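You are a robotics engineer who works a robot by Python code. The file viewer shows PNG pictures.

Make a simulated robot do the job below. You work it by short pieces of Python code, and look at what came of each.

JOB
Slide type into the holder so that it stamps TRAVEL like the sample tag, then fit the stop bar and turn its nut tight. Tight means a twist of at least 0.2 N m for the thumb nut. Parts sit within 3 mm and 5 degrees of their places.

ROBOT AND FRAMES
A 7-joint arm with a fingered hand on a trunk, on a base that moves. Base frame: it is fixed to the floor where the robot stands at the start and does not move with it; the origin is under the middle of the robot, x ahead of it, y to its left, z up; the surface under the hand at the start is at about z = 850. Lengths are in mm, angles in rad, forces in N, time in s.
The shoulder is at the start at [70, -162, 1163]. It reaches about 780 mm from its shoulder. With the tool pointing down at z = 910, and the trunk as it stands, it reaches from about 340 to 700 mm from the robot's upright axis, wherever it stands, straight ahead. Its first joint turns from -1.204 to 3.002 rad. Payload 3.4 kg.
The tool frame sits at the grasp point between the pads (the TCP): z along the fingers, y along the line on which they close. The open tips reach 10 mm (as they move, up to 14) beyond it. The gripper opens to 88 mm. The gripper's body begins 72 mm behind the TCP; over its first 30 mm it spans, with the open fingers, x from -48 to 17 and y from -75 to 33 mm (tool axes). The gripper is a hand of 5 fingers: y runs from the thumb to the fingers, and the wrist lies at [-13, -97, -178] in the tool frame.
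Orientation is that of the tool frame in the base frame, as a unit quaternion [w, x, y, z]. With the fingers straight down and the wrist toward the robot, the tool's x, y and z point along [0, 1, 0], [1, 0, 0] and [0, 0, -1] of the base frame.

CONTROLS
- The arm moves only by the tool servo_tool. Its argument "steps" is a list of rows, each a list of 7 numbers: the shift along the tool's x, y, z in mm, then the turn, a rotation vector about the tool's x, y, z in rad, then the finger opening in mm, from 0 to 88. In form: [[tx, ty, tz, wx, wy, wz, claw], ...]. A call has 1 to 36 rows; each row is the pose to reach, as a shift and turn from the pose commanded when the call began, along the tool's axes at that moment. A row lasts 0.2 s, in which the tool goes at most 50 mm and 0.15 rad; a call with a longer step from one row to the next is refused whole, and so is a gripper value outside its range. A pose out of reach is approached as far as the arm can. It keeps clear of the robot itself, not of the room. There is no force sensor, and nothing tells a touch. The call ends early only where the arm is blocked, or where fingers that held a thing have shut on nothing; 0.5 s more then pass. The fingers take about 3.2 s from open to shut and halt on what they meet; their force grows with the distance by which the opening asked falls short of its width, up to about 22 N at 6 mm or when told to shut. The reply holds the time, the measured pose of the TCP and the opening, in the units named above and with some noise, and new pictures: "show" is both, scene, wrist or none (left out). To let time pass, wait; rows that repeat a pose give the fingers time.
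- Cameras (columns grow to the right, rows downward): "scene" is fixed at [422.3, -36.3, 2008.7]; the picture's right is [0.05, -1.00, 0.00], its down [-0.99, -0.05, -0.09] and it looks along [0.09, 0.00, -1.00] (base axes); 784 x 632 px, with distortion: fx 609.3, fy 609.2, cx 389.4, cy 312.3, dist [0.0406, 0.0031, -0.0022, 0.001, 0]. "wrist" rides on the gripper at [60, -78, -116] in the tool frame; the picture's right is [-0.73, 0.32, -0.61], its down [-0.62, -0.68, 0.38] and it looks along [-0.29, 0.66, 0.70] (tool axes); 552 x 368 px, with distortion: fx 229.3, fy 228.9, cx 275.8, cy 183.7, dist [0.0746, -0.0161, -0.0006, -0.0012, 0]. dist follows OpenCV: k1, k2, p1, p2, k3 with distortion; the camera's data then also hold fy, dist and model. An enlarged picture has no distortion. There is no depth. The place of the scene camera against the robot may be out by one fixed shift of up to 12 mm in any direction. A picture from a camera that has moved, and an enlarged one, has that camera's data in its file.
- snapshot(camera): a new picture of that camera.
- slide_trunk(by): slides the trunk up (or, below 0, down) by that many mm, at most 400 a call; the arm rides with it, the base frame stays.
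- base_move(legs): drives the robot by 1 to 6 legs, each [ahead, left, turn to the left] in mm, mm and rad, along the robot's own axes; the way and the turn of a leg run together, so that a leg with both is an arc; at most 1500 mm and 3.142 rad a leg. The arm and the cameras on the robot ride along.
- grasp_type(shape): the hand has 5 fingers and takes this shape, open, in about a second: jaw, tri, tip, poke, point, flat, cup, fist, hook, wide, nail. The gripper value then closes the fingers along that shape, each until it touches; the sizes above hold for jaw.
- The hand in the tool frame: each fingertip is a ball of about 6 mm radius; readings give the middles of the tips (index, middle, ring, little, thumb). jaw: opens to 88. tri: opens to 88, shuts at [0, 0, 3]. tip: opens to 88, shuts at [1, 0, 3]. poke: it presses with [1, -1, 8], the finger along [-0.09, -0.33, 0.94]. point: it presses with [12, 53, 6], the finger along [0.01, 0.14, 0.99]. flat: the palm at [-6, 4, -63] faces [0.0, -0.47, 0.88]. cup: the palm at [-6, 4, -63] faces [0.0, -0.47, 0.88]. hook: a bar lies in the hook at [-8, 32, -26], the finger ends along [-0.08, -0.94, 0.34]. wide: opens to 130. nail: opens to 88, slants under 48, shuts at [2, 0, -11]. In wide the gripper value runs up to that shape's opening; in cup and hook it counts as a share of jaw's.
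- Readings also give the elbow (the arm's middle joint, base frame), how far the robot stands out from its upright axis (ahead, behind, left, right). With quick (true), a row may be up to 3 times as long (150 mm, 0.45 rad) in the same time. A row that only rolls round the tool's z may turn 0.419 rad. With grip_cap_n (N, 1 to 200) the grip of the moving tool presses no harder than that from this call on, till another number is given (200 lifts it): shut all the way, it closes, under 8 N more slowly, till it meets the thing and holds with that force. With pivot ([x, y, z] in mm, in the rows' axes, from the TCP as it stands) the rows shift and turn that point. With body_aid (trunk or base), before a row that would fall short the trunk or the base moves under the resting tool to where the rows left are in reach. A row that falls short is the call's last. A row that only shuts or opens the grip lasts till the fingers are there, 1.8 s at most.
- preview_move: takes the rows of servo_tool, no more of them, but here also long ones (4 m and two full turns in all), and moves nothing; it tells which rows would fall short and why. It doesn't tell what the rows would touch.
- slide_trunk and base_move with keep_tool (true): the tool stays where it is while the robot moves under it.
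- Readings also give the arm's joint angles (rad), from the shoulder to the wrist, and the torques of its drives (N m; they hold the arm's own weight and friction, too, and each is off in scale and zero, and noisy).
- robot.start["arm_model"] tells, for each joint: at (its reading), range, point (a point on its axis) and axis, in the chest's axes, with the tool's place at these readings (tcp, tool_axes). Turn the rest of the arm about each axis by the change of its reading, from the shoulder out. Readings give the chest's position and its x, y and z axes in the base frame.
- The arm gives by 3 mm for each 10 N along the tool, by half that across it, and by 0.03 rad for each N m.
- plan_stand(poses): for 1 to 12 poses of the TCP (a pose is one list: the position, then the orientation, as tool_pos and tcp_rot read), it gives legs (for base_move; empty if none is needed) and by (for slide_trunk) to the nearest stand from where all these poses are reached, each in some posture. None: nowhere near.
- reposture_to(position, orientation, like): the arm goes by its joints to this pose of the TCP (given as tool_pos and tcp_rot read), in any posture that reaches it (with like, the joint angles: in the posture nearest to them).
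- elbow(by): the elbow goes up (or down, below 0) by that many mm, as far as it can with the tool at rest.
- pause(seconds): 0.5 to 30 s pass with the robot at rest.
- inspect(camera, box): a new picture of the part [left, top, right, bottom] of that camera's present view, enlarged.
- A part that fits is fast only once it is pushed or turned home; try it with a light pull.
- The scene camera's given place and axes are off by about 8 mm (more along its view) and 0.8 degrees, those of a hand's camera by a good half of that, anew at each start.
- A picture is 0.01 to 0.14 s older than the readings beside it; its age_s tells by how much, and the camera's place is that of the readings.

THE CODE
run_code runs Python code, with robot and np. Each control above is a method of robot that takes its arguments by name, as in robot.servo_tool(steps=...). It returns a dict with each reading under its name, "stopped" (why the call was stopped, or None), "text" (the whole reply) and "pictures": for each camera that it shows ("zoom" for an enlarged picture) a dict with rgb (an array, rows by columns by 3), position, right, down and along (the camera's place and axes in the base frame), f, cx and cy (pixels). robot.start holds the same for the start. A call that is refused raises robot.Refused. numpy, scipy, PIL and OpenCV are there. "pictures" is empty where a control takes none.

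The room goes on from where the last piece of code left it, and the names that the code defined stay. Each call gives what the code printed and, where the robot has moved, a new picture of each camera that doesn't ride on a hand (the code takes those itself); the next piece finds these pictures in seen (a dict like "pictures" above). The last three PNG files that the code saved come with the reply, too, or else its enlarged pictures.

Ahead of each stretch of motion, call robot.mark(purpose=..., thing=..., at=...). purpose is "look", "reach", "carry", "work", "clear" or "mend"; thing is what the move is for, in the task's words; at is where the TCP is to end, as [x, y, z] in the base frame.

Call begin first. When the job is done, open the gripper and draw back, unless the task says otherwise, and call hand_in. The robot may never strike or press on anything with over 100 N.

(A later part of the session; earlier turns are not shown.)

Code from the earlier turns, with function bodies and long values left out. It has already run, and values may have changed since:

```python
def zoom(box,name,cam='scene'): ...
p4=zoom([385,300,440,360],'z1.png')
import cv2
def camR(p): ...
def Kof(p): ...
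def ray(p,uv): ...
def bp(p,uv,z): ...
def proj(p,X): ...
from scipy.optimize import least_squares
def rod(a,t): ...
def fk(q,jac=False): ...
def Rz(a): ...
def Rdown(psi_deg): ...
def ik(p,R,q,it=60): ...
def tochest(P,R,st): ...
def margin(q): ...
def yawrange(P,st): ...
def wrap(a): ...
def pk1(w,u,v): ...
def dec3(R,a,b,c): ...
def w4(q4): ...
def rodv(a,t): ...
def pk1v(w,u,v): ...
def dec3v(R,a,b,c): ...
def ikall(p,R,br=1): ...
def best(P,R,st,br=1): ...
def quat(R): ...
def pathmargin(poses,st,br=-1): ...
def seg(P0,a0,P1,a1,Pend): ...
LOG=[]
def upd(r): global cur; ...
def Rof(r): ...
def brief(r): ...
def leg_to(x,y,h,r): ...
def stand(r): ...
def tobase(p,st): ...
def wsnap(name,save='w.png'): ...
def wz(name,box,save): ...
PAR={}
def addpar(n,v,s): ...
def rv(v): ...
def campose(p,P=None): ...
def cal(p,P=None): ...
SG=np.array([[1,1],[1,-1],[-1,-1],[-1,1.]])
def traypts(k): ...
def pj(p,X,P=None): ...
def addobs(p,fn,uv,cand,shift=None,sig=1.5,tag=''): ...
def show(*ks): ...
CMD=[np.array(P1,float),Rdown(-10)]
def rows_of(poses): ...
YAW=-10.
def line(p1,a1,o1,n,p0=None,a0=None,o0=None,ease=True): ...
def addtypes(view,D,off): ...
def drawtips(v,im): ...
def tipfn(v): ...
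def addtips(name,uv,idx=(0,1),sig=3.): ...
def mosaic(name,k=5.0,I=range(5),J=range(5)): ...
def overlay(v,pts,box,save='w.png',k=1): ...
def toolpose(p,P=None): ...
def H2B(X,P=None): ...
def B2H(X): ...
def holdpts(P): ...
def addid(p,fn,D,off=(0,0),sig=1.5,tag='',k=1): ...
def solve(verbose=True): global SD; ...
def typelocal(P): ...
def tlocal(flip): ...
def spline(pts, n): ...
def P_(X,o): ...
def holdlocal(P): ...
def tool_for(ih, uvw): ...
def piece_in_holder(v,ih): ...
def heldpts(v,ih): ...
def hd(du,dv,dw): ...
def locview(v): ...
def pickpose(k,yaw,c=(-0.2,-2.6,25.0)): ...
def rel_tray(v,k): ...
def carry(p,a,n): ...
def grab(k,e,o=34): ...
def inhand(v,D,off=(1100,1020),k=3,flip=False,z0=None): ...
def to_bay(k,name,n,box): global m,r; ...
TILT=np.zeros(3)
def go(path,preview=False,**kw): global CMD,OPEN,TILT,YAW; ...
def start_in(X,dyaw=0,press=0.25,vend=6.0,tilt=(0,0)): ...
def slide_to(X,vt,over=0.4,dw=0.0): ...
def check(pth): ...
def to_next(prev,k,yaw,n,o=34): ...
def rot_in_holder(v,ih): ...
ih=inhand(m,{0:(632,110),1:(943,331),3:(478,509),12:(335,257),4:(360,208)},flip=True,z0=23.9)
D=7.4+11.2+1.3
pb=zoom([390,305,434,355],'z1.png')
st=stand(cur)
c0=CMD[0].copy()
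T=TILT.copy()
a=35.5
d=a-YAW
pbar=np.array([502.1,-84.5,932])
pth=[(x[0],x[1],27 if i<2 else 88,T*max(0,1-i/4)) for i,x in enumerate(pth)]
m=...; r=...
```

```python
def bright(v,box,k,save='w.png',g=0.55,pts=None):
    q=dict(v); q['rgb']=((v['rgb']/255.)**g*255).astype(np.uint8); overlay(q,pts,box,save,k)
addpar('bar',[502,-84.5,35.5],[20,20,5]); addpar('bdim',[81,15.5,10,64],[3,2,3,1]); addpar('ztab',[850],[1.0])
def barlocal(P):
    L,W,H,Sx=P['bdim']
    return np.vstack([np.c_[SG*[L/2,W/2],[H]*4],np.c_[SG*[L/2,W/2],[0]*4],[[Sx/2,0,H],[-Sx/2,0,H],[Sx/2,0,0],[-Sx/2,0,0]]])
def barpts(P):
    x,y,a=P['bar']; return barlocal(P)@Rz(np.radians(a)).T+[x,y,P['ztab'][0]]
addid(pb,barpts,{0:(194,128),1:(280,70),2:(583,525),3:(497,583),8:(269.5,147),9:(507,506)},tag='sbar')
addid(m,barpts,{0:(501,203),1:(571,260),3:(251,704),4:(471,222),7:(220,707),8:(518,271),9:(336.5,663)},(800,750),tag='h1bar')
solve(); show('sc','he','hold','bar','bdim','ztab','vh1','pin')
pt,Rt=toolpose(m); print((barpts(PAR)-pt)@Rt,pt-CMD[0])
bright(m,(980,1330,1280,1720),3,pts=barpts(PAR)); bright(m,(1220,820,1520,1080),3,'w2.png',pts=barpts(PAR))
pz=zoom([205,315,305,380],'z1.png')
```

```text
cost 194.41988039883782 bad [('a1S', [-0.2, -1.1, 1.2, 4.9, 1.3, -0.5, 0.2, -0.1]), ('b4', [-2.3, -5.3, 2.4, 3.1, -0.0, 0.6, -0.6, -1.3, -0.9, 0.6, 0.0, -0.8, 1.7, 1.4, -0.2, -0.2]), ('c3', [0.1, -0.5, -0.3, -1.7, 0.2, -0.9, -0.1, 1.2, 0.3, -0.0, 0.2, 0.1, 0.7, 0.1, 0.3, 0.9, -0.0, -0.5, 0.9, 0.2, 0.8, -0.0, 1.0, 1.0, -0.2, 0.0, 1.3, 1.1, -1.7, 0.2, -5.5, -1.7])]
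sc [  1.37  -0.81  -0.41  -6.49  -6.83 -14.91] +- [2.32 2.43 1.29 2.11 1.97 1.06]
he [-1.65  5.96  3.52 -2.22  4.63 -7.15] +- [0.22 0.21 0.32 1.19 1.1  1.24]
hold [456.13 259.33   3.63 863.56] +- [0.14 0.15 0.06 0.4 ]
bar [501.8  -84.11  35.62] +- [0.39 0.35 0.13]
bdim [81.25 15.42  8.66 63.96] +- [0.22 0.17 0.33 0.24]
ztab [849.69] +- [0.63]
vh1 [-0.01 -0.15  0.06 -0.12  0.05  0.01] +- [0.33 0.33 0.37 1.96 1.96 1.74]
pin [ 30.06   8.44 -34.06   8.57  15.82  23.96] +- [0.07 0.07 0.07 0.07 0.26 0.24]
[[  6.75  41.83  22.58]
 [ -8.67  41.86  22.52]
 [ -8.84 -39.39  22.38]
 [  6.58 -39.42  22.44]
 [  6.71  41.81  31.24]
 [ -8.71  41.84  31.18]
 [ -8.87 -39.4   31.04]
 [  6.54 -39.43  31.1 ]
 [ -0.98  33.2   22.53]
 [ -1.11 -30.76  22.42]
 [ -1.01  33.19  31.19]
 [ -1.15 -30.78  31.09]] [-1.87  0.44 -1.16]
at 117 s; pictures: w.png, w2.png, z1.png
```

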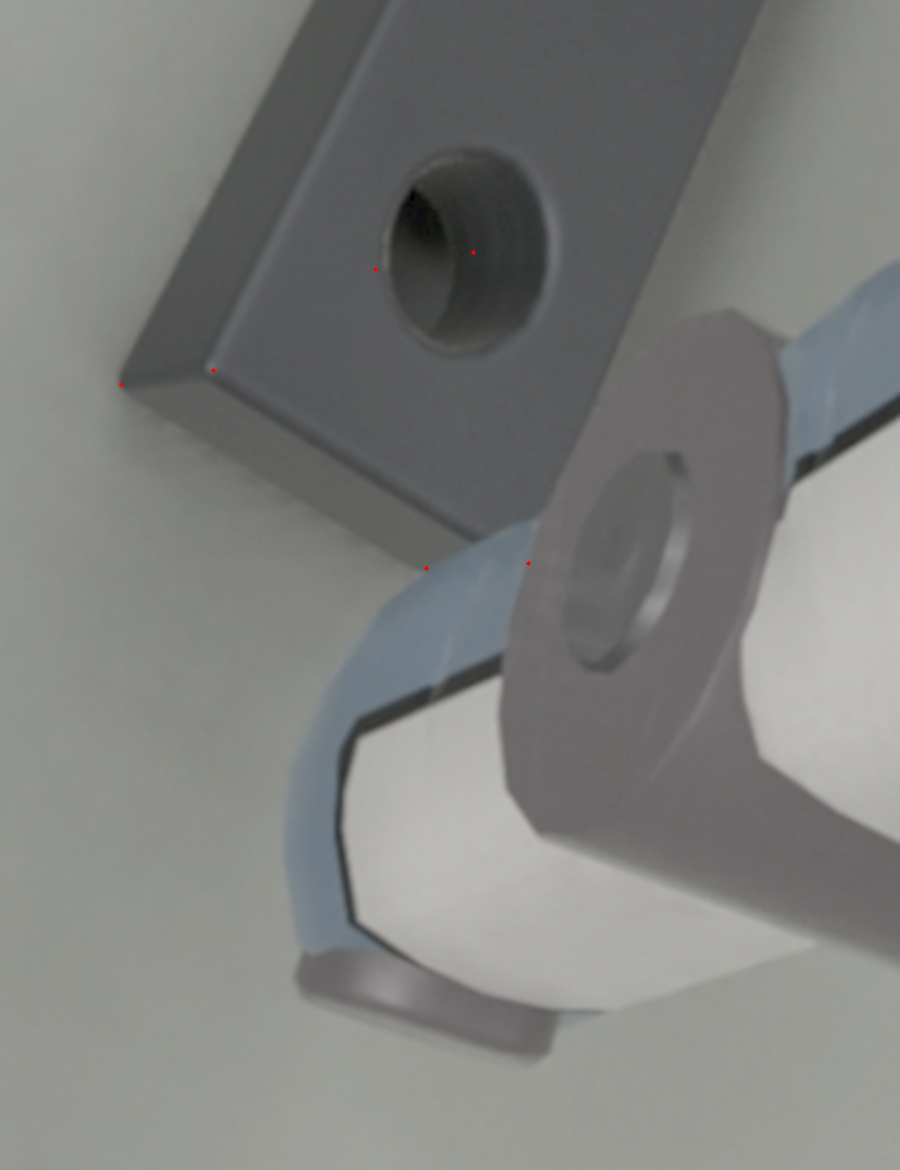

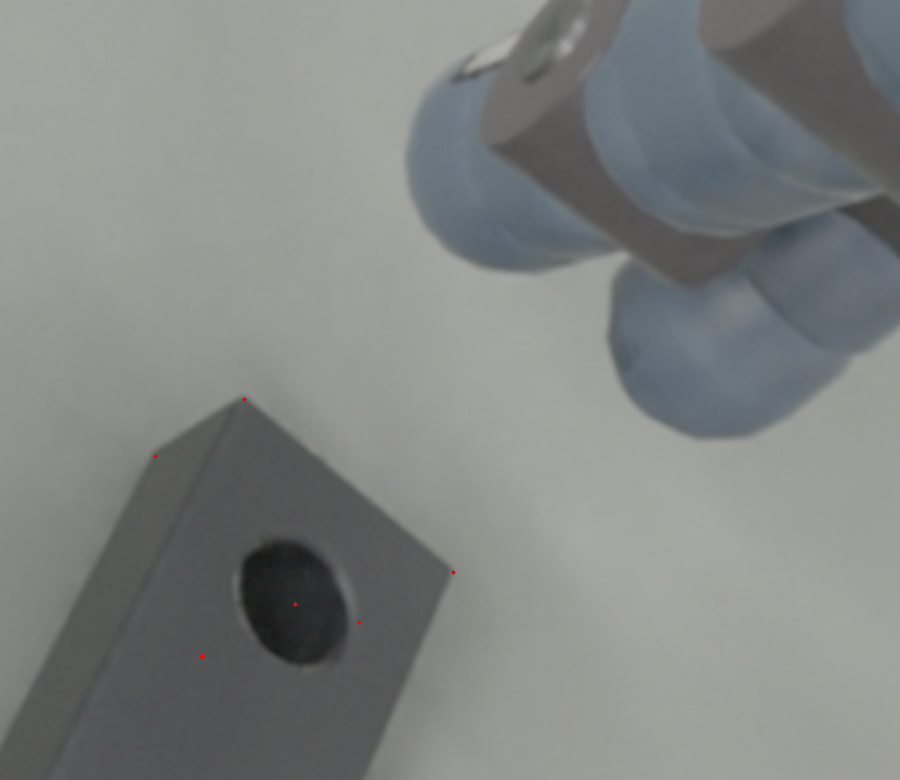

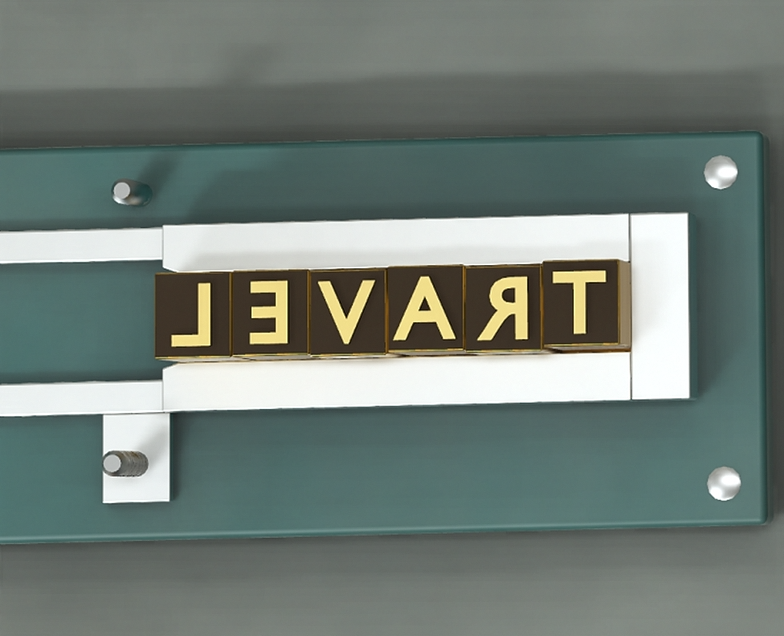

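```python
g=CMD[0]+CMD[1]@np.array([-0.95,1.7,0]); a=35.6
r=go([(g+[0,0,-5],a,88),(g+[0,0,-13],a,88),(g+[0,0,-19],a,88),(g+[0,0,-21.7],a,88),(g+[0,0,-21.7],a,0)],grip_cap_n=8); print(r['fingertips'],r['joint torques'],LOG[-2]['joint torques'])
m=mosaic('h2',I=range(1,3),J=range(2,5)); print(toolpose(m)[0])
bright(m,(900,750,1650,1750),1.2,pts=np.vstack([barpts(PAR),tipfn(m)(PAR)[[0,1,4]]]))
```

```text
stop None pos [502.5, -84.6, 860.3] yaw 35.49 z [0.0, 0.004, -1.0] open 79.1 q [-0.794, 0.88, 0.424, 0.785, 2.429, -0.78, -1.705] base [21.3, 308.8, 0.711] chest z 1354.8
   err [-1.54 -0.31  0.  ] [ 4.47 -0.05 -1.99]
[[6.0, 45.9, 3.8], [-7.0, 45.3, 4.7], [-21.2, -7.0, -49.9], [-30.0, -7.4, -54.3], [-1.0, -44.9, 1.8]] [-2.95, 7.12, 2.97, -1.2, 0.24, 0.05, 0.13] [-2.77, 5.18, 3.6, -1.95, 0.3, -0.16, 0.06]
[502.56 -83.91 860.15]
at 121 s; pictures: scene, w.png
```

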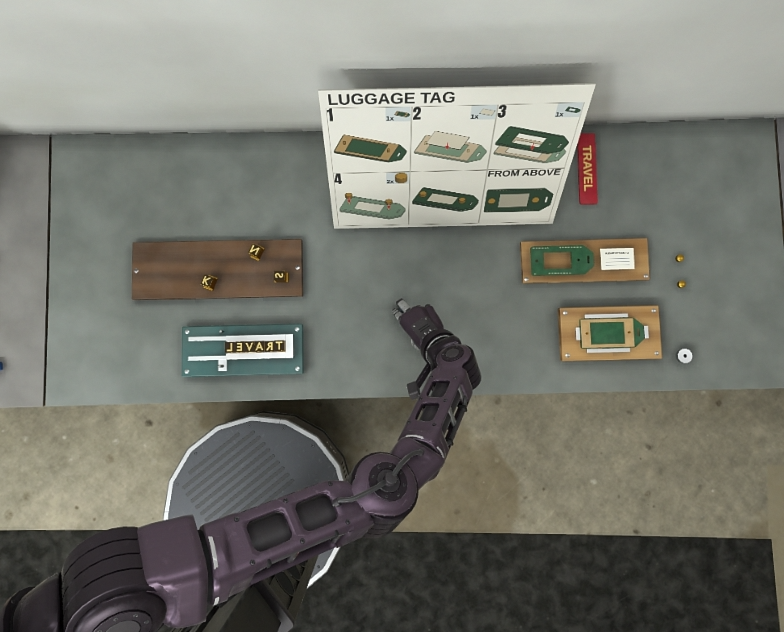

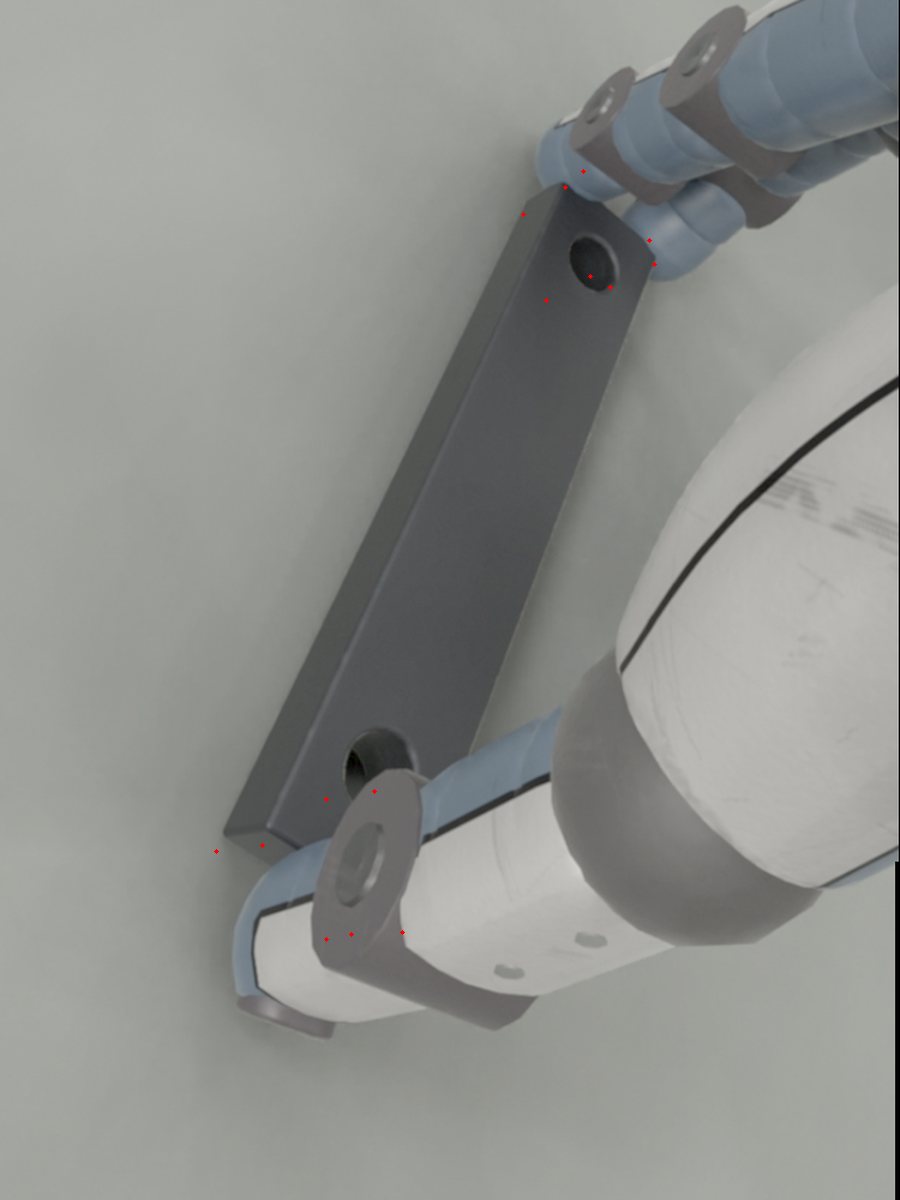

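```python
def barhand(v,D,off,k,z0=None):
    idx=np.array(list(D)); uv=(np.array(list(D.values()),float)+.5)/k-.5+off
    pt,Rt=toolpose(v); L=barlocal(PAR); R0=np.array([[0,1,0],[1,0,0],[0,0,-1.]])
    def f(x): return np.r_[(pj(v,pt+(L[idx]@(rv(x[3:])@R0).T+x[:3])@Rt.T)-uv).ravel()/1.0,x[3:]/200,0 if z0 is None else (x[2]-z0)/.7]
    s=least_squares(f,np.array([0,0,10,0,0,0.]),x_scale='jac')
    print('bar bottom centre in tool',s.x[:3],'rot deg',np.degrees(s.x[3:]/1e3),'sd',np.sqrt(np.diag(np.linalg.inv(s.jac.T@s.jac))),'maxres',np.abs(s.fun).max().round(1))
    return s.x[:3],rv(s.x[3:])@R0
def heldbar(v,bh):
    pt,Rt=toolpose(v); return pt+(barlocal(PAR)@bh[1].T+bh[0])@Rt.T
bh=barhand(m,{0:(565,182),1:(656,257),3:(268,826),4:(524,206),7:(223,833),8:(594,263)},(900,750),1.2)
robot.mark(purpose='carry',thing='stop bar',at=[float(x) for x in H2B([-2,8.5,13])])
c0=CMD[0].copy()
r=go([(c0+[0,0,2],YAW,0),(c0+[0,0,7],YAW,0)]); print(r['fingertips'])
m=mosaic('h3',I=range(1,3),J=range(2,5)); print(toolpose(m)[0])
bright(m,(900,750,1650,1750),1.2,pts=heldbar(m,bh))
```

```text
bar bottom centre in tool [0.53 0.42 9.99] rot deg [ 0.82 -0.92  0.14] sd [ 0.32  0.4   0.73  9.87 10.77  4.01] maxres 3.0
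stop None pos [502.7, -82.5, 868.2] yaw 35.49 z [0.0, 0.004, -1.0] open 78.8 q [-0.843, 0.88, 0.447, 0.84, 2.431, -0.761, -1.682] base [21.3, 308.8, 0.711] chest z 1354.8
   err [-1.34  1.79  0.9 ] [ 4.47 -0.05 -1.99]
[[7.0, 45.1, 4.0], [-6.6, 45.2, 2.9], [-20.9, -4.7, -54.4], [-31.0, -5.3, -59.7], [0.1, -45.8, 1.8]]
[502.45 -83.25 867.13]
at 122 s; pictures: scene, w.png
```

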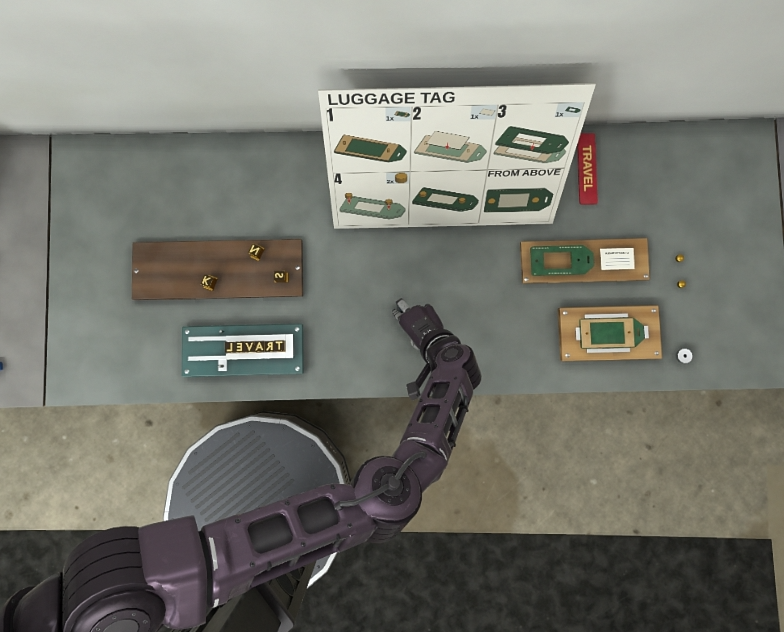

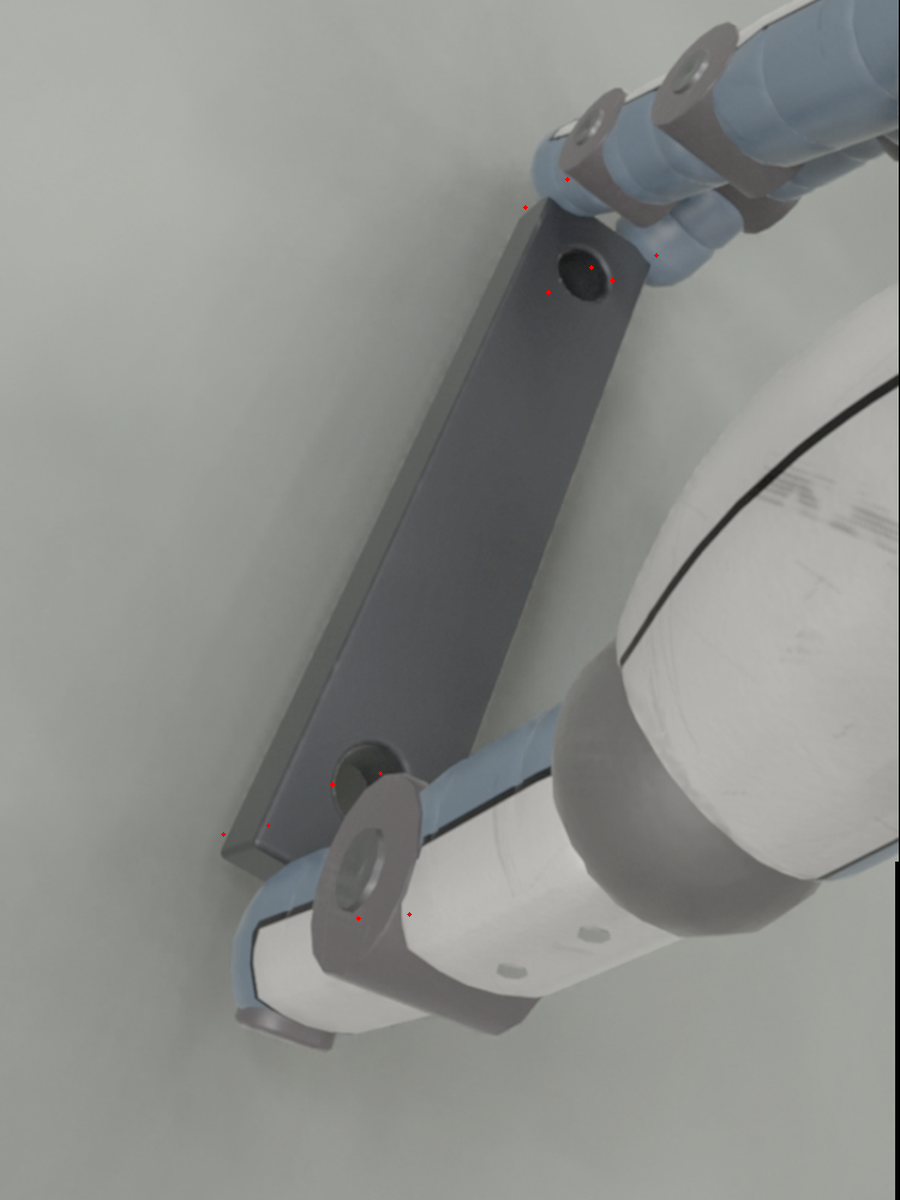

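```python
bh=barhand(m,{0:(548,198),1:(650,265),3:(254,846),4:(520,219),7:(221,853),8:(585,273)},(900,750),1.2)
r=upd(robot.pause(seconds=1.5))
m2=mosaic('h4',I=range(1,3),J=range(2,5))
def shift(a,b,box):
    x0,y0,x1,y1=box; f=lambda v:cv2.GaussianBlur(cv2.cvtColor(v['rgb'],cv2.COLOR_RGB2GRAY)[y0:y1,x0:x1].astype(np.float32),(0,0),1)
    W=np.eye(2,3,dtype=np.float32); cc,W=cv2.findTransformECC(f(a),f(b),W,cv2.MOTION_TRANSLATION); return W[:,2],cc
print(shift(m,m2,(1060,1410,1140,1480)),shift(m,m2,(1320,920,1450,1020)))
bright(m2,(1040,1300,1340,1640),3,pts=heldbar(m2,bh)); bright(m2,(1270,800,1570,1060),3,'w2.png',pts=heldbar(m2,bh))
```

```text
bar bottom centre in tool [-1.82  0.83 14.11] rot deg [-1.62 -6.88 -1.09] sd [ 0.31  0.36  0.69 10.72 11.28  3.84] maxres 4.4
(array([2.03, 4.59], dtype=float32), 0.991828896210705) (array([-0.47,  2.97], dtype=float32), 0.986001810530707)
at 124 s; pictures: scene, w.png, w2.png
```

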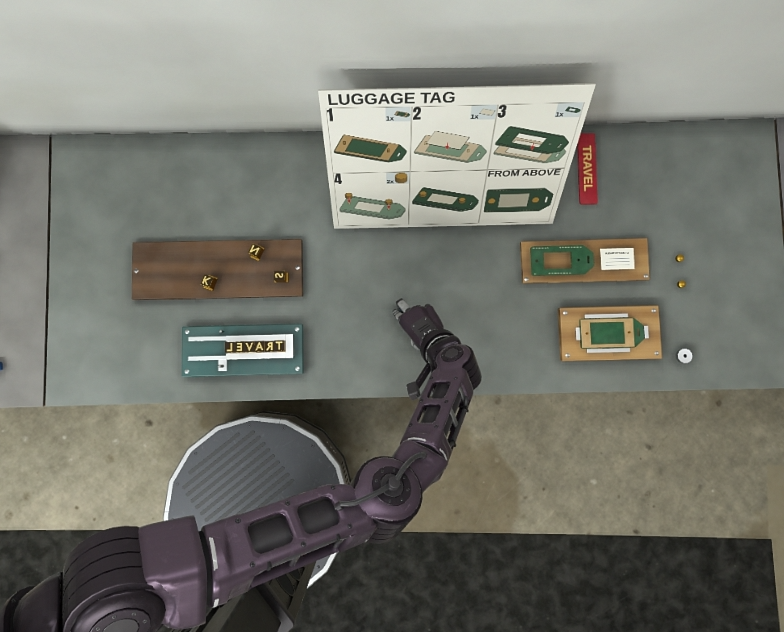

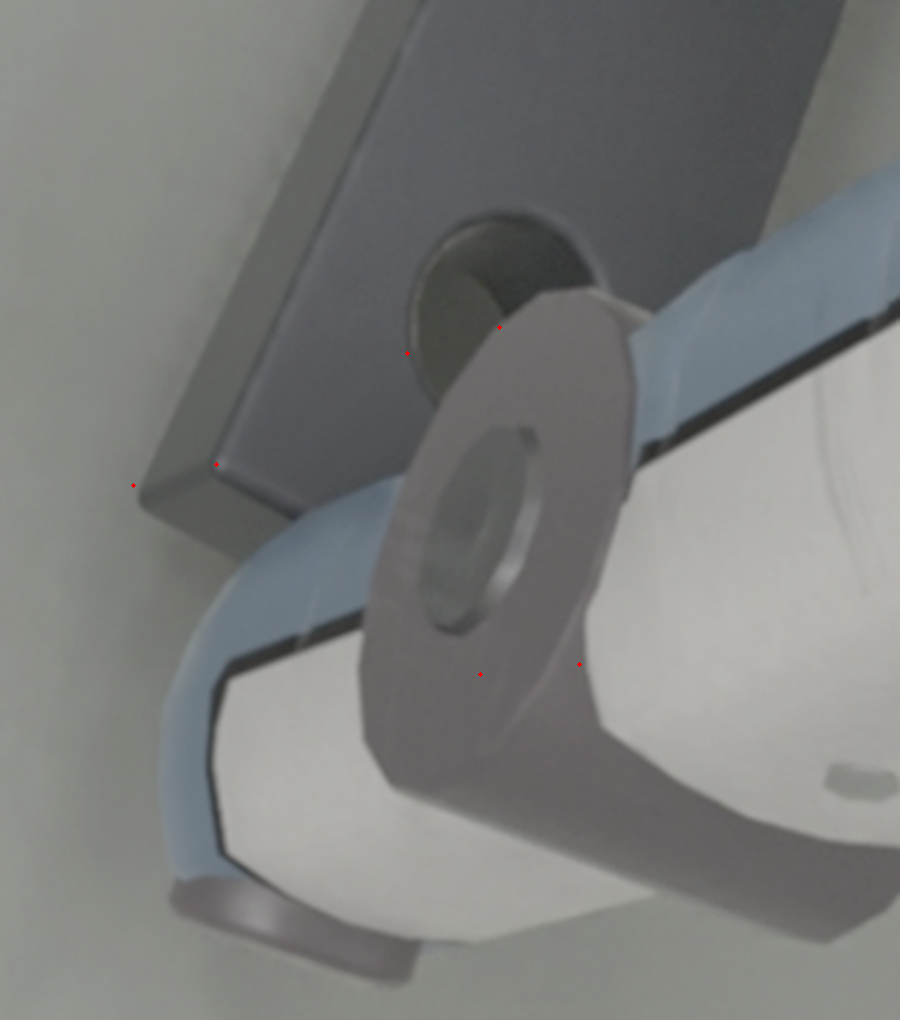

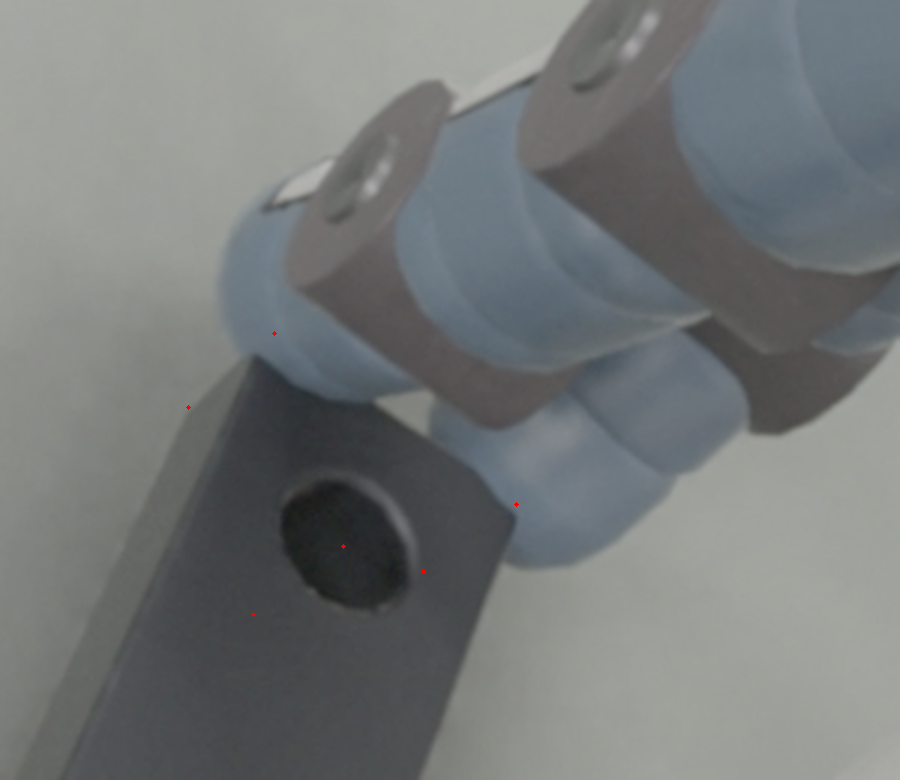

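```python
c0=CMD[0].copy(); a=-54.4
gp=np.array([502,-84,0])-Rdown(a)@np.array([30.5,-.8,0]); print(gp)
down=[(c0+[0,0,-3.5],YAW,0),(c0+[0,0,-3.5],YAW,88)]
pth=P_(spline([(c0[0],c0[1],877,YAW),(c0[0]-3,c0[1]-2,882,YAW-10),(gp[0],gp[1],881,a+2),(gp[0],gp[1],876,a)],14),30)
check(down+pth+[(gp+[0,0,859],a,30)])
pe=H2B([28.5,9.3,50])
rest=[(gp+[0,0,859]+(pe-gp-[0,0,859])*[s,s,min(1,s*4)*1.2],a+(93.6-a)*s,0) for s in np.linspace(0,1,19)[1:]]
print(go(down+pth+[(gp+[0,0,859],a,30)]+rest+[(H2B([28.5,9.3,12]),93.6,0)],preview=True))
```

```text
[ 477.67 -102.41    0.  ]
17 rows; max step 17.0 0.137
every row is in reach
every row is in reach
fingertips at the last pose, as now bent (base frame): [[473.0, 315.0, 871.0], [487.0, 316.0, 872.0], [504.0, 268.0, 930.0], [514.0, 268.0, 934.0], [487.0, 225.0, 873.0]]
at 124 s; pictures: scene
```

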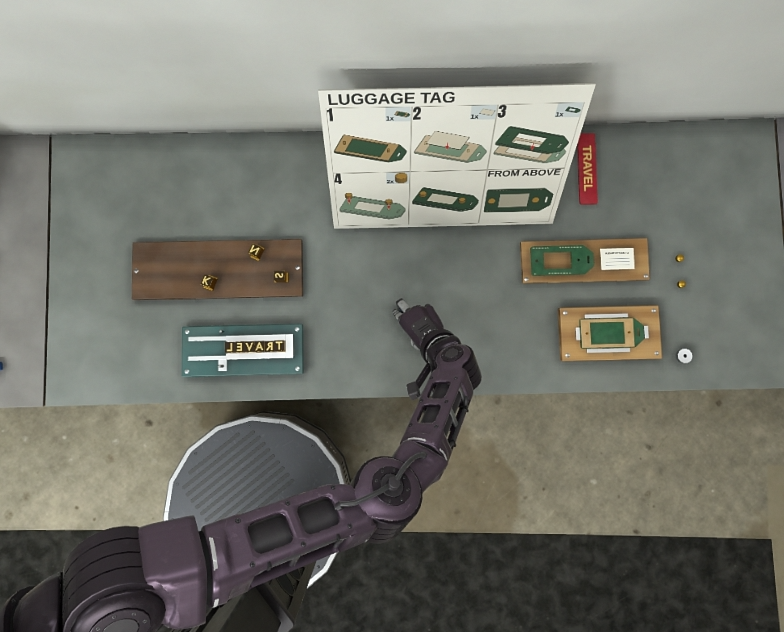

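```python
pth=[(x[0],x[1],88 if i<2 else 28) for i,x in enumerate(pth)]
robot.mark(purpose='mend',thing='stop bar',at=[float(gp[0]),float(gp[1]),859.5])
r=go(down+pth); print(r['fingertips'])
m=mosaic('h5',I=range(1,3),J=range(1,5)); print(toolpose(m)[0])
bright(m,(700,700,1600,1500),1.3,pts=barpts(PAR))
```

```text
stop None pos [476.6, -101.1, 875.9] yaw -54.62 z [0.002, 0.001, -1.0] open 27.6 q [-0.456, 0.265, 1.112, 1.527, 0.115, -1.019, 0.723] base [21.3, 308.8, 0.711] chest z 1354.7
   err [-1.07  1.31 -0.1 ] [ 0.61 -1.9  -3.76]
[[7.1, 20.4, 3.1], [-6.8, 19.7, 2.9], [-21.1, -6.2, -45.4], [-30.8, -6.1, -52.0], [0.2, -20.4, 3.2]]
[ 476.27 -101.72  875.36]
at 129 s; pictures: scene, w.png
```

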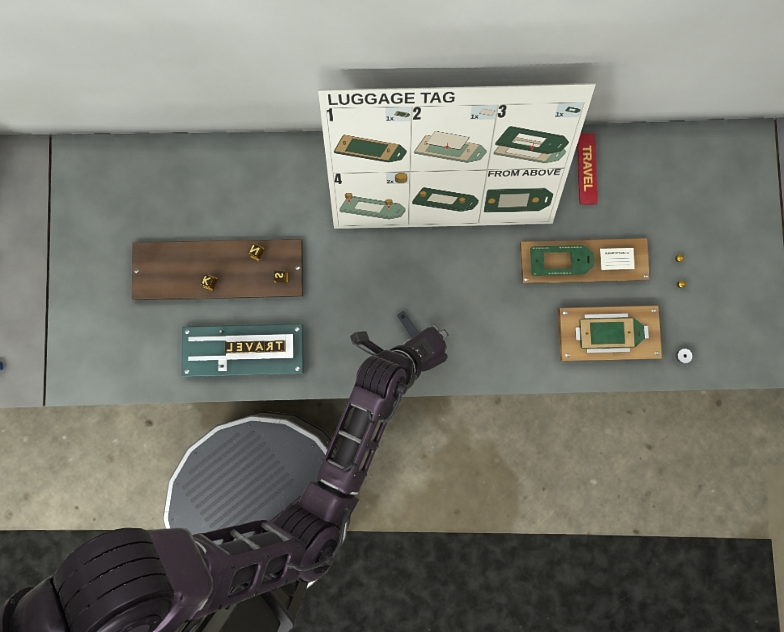

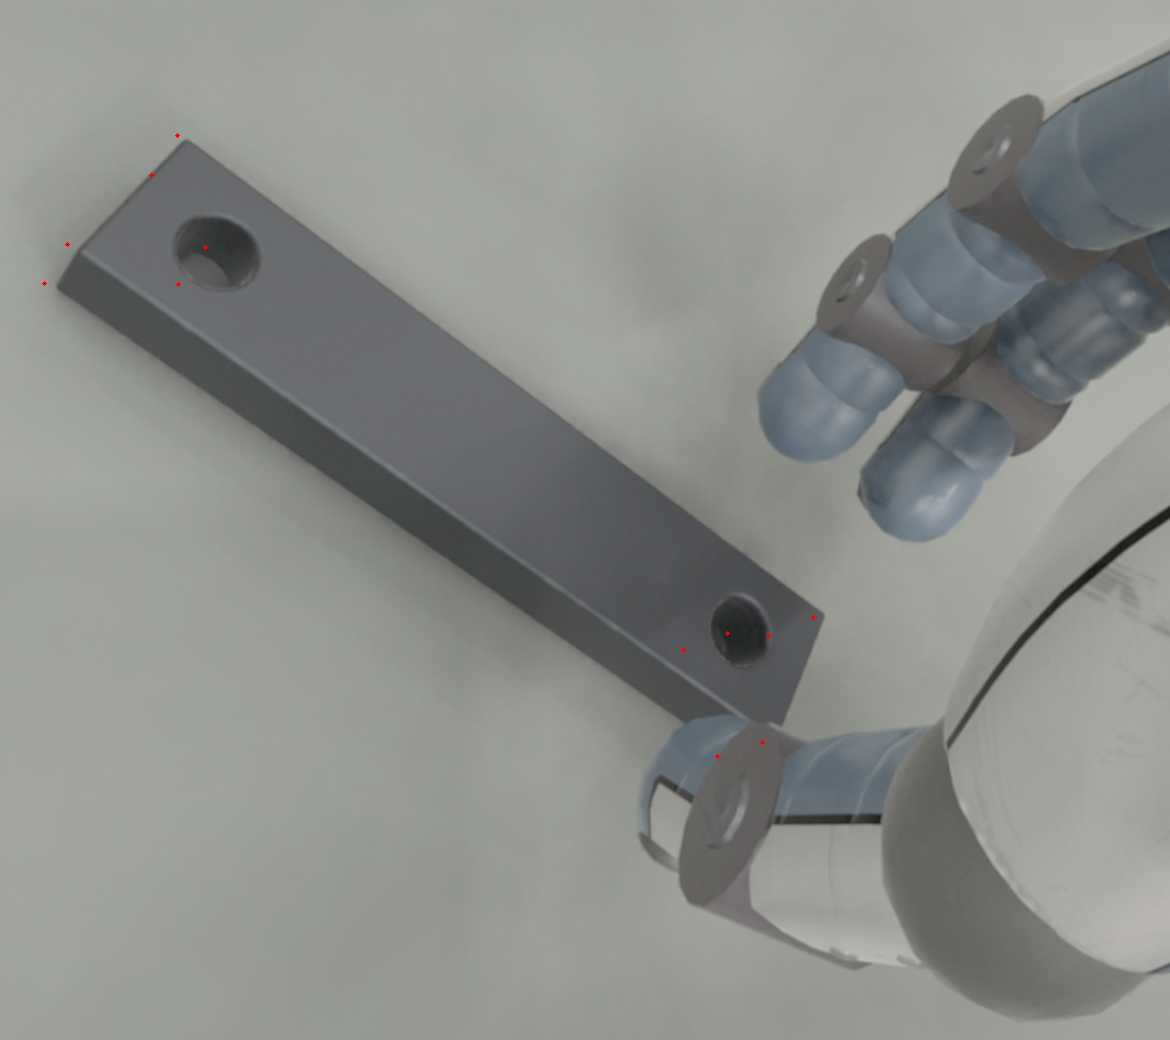

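```python
def barhand(v,D,off,k,z0=None):
    idx=np.array(list(D)); uv=(np.array(list(D.values()),float)+.5)/k-.5+off
    pt,Rt=toolpose(v); L=barlocal(PAR); R0=np.diag([1,-1,-1.])
    def f(x): return np.r_[(pj(v,pt+(L[idx]@(rv(x[3:])@R0).T+x[:3])@Rt.T)-uv).ravel()/1.0,x[3:]/200,0 if z0 is None else (x[2]-z0)/.7]
    s=least_squares(f,np.array([30,0,10,0,0,0.]),x_scale='jac')
    print('bar bottom centre in tool',s.x[:3],'rot deg',np.degrees(s.x[3:]/1e3),'sd',np.sqrt(np.diag(np.linalg.inv(s.jac.T@s.jac))),'maxres',np.abs(s.fun).max().round(1))
    return s.x[:3],rv(s.x[3:])@R0
bh=barhand(m,{0:(82,249),1:(186,139),2:(825,614),4:(57,286),8:(217,252),9:(740,629)},(700,700),1.3,25.6)
d=bh[0]-[30.3,-0.8,8.8]; print(d)
if np.abs(d[:2]).max()<3 and 15<d[2]<19:
    g=CMD[0]+CMD[1]@d
    r=go([(g+[0,0,11],YAW,28),(g+[0,0,4],YAW,28),(g,YAW,28),(g,YAW,0)],grip_cap_n=15); print(r['fingertips'],r['joint torques'],LOG[-2]['joint torques'])
    m=mosaic('h6',I=range(1,3),J=range(1,4)); print(toolpose(m)[0])
    bright(m,(700,700,1600,1500),1.3,pts=heldbar(m,(np.array([30.3,-.8,9]),bh[1])))
```

```text
bar bottom centre in tool [29.91  1.05 25.49] rot deg [ 0.43 -0.39 -0.73] sd [ 0.05  0.2   0.29 15.65  9.2   5.13] maxres 1.2
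[-0.39  1.85 16.69]
stop None pos [477.0, -102.9, 861.3] yaw -54.62 z [0.003, 0.003, -1.0] open 7.0 q [-0.438, 0.274, 1.103, 1.452, 0.108, -0.96, 0.719] base [21.3, 308.9, 0.711] chest z 1355.2
   err [-1.43  1.24  1.99] [ 3.13 -3.2  -3.76]
[[6.8, 8.8, 2.7], [-7.4, 8.8, 3.3], [-20.7, -6.7, -50.5], [-29.9, -6.5, -56.0], [0.2, -14.3, 3.6]] [-2.23, 5.45, 2.61, 1.32, -0.29, 0.21, 0.03] [-1.41, 6.11, 2.96, 2.14, -0.27, 0.39, 0.14]
[ 477.2  -103.2   860.31]
at 132 s; pictures: scene, w.png
```

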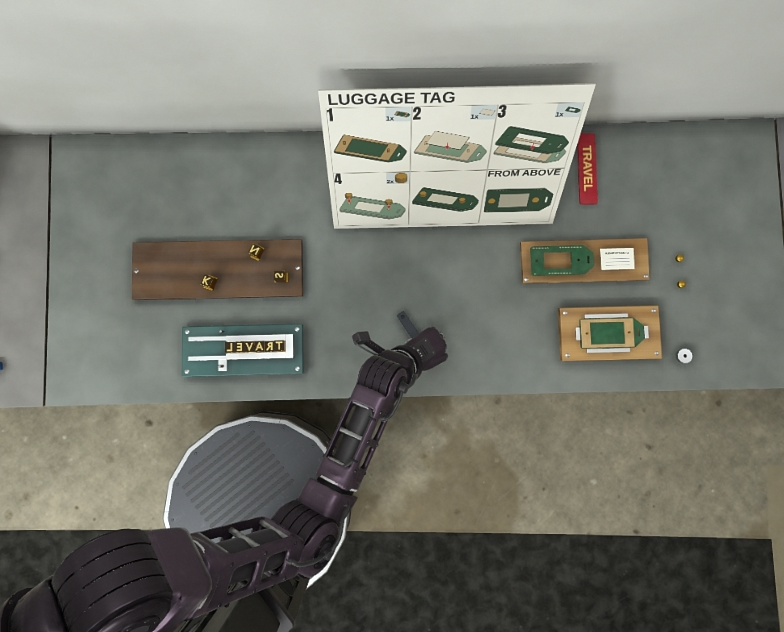

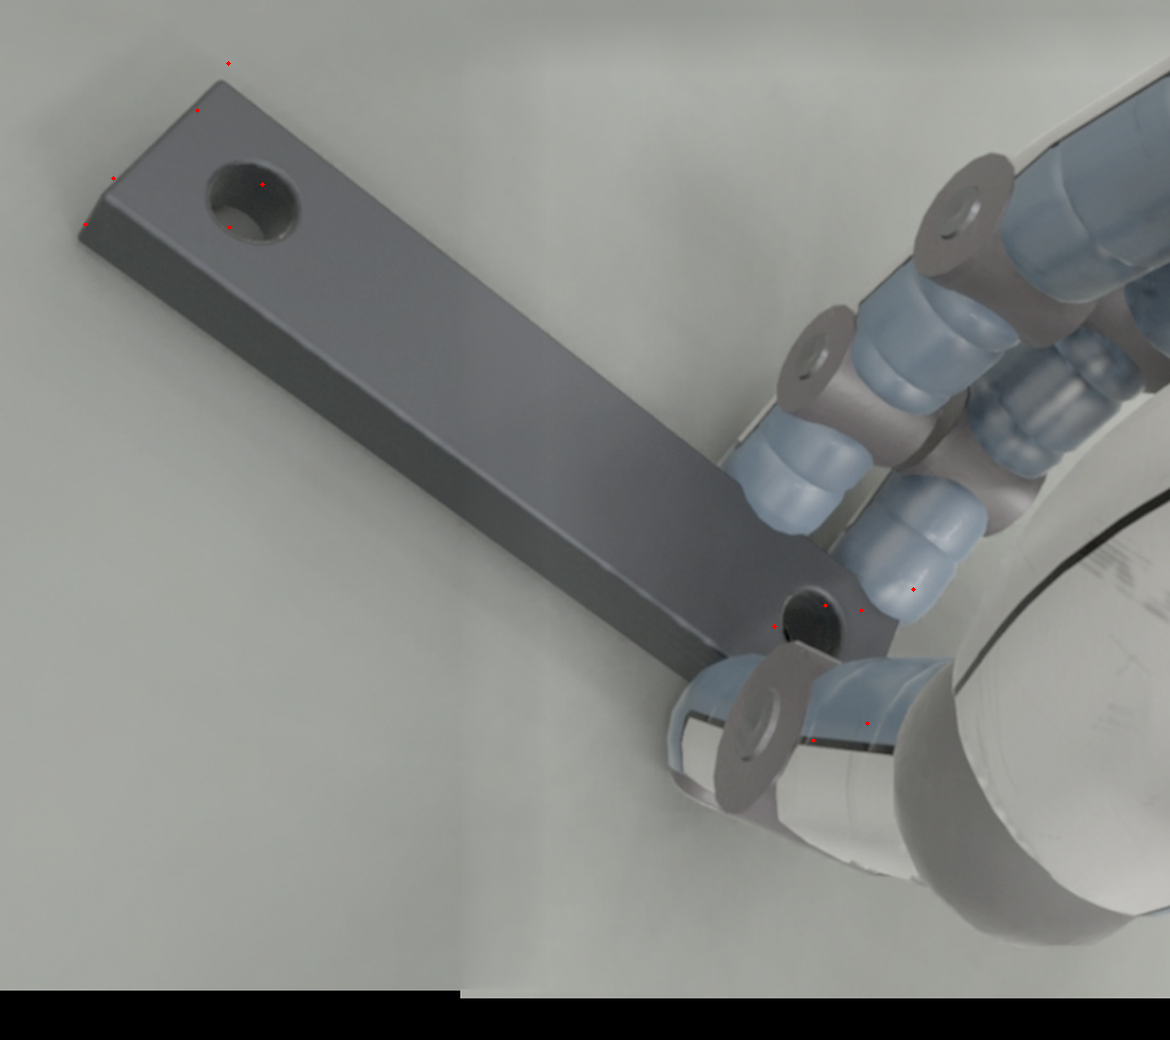

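```python
bh=barhand(m,{0:(106,195),1:(221,79),4:(78,238),8:(253,202),9:(813,626)},(700,700),1.3,10.4)
robot.mark(purpose='carry',thing='stop bar',at=[float(x) for x in H2B([28.5,11,13])])
c0=CMD[0].copy()
r=go([(c0+[0,0,4],YAW,0),(c0+[0,0,12],YAW,0)]); print(r['fingertips'])
m=mosaic('h7',I=range(1,3),J=range(1,4)); print(toolpose(m)[0])
bright(m,(700,700,1600,1500),1.3,pts=heldbar(m,bh))
```

```text
bar bottom centre in tool [29.93 -2.05 10.44] rot deg [-0.06 -0.07 -0.14] sd [ 0.05  0.2   0.25 15.07  9.47  5.67] maxres 1.0
stop None pos [477.0, -103.4, 870.6] yaw -54.62 z [0.002, 0.001, -1.0] open 6.9 q [-0.45, 0.271, 1.112, 1.497, 0.113, -0.998, 0.717] base [21.3, 308.8, 0.711] chest z 1355.2
   err [-1.43  0.74 -0.71] [ 0.61 -1.9  -3.76]
[[6.8, 8.8, 2.7], [-7.4, 8.8, 3.3], [-21.0, -4.9, -53.7], [-30.5, -4.8, -59.1], [0.2, -14.3, 3.6]]
[ 477.19 -103.74  870.27]
at 133 s; pictures: scene, w.png
```

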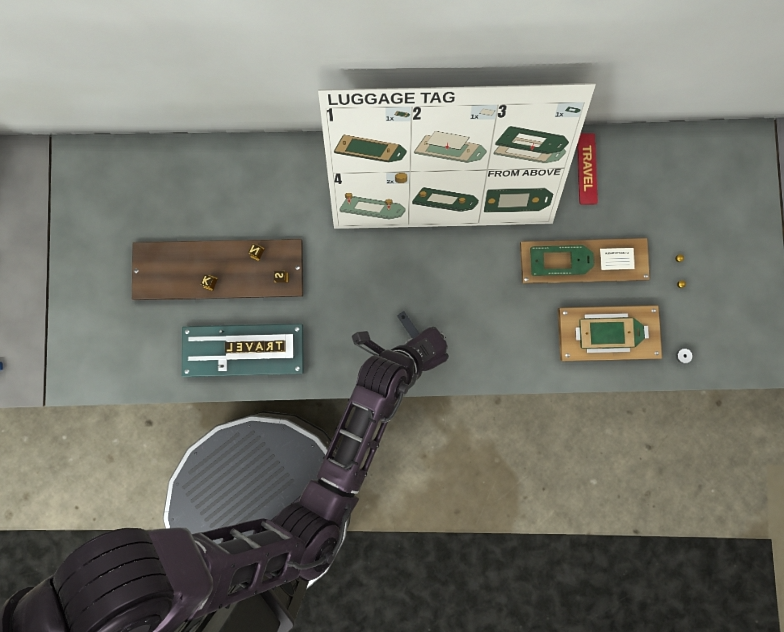

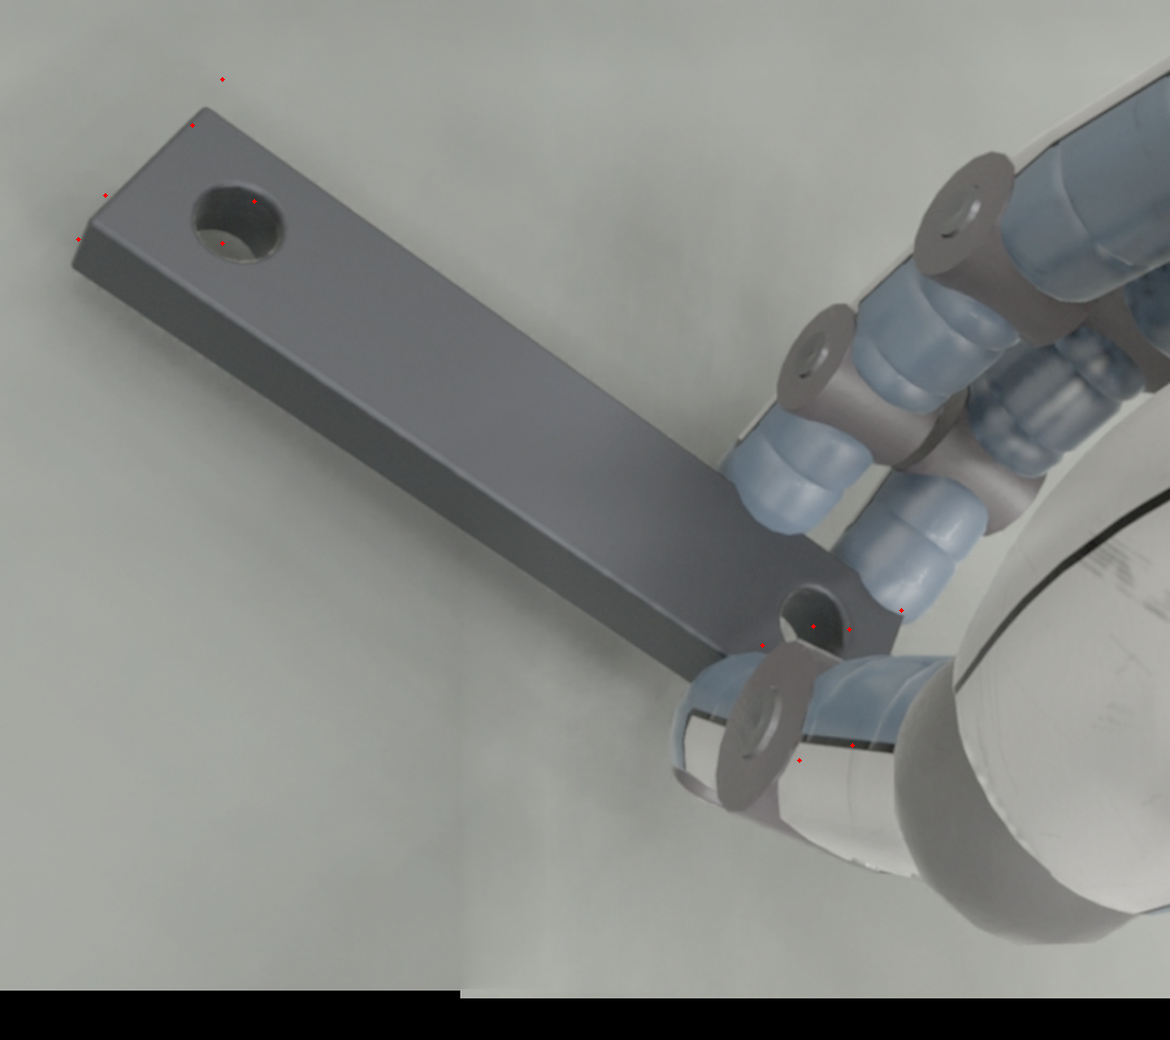

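```python
bh=barhand(m,{0:(93,220),1:(206,106),4:(72,266),8:(238,222),9:(812,624)},(700,700),1.3)
r=upd(robot.pause(seconds=1.0))
m2=mosaic('h8',I=range(1,3),J=range(1,4))
print(shift(m,m2,(740,770,940,920)),shift(m,m2,(1290,1140,1360,1190)))
bright(m2,(700,700,1600,1500),1.3,pts=heldbar(m2,bh))
```

```text
bar bottom centre in tool [29.33 -1.85 12.81] rot deg [ 0.32 -4.03 -0.06] sd [ 0.05  0.19  0.25 15.17 10.62  6.25] maxres 1.0
(array([-0.16,  0.47], dtype=float32), 0.9962090830080869) (array([-0.05, -0.06], dtype=float32), 0.9989795838884502)
at 134 s; pictures: scene, w.png
```

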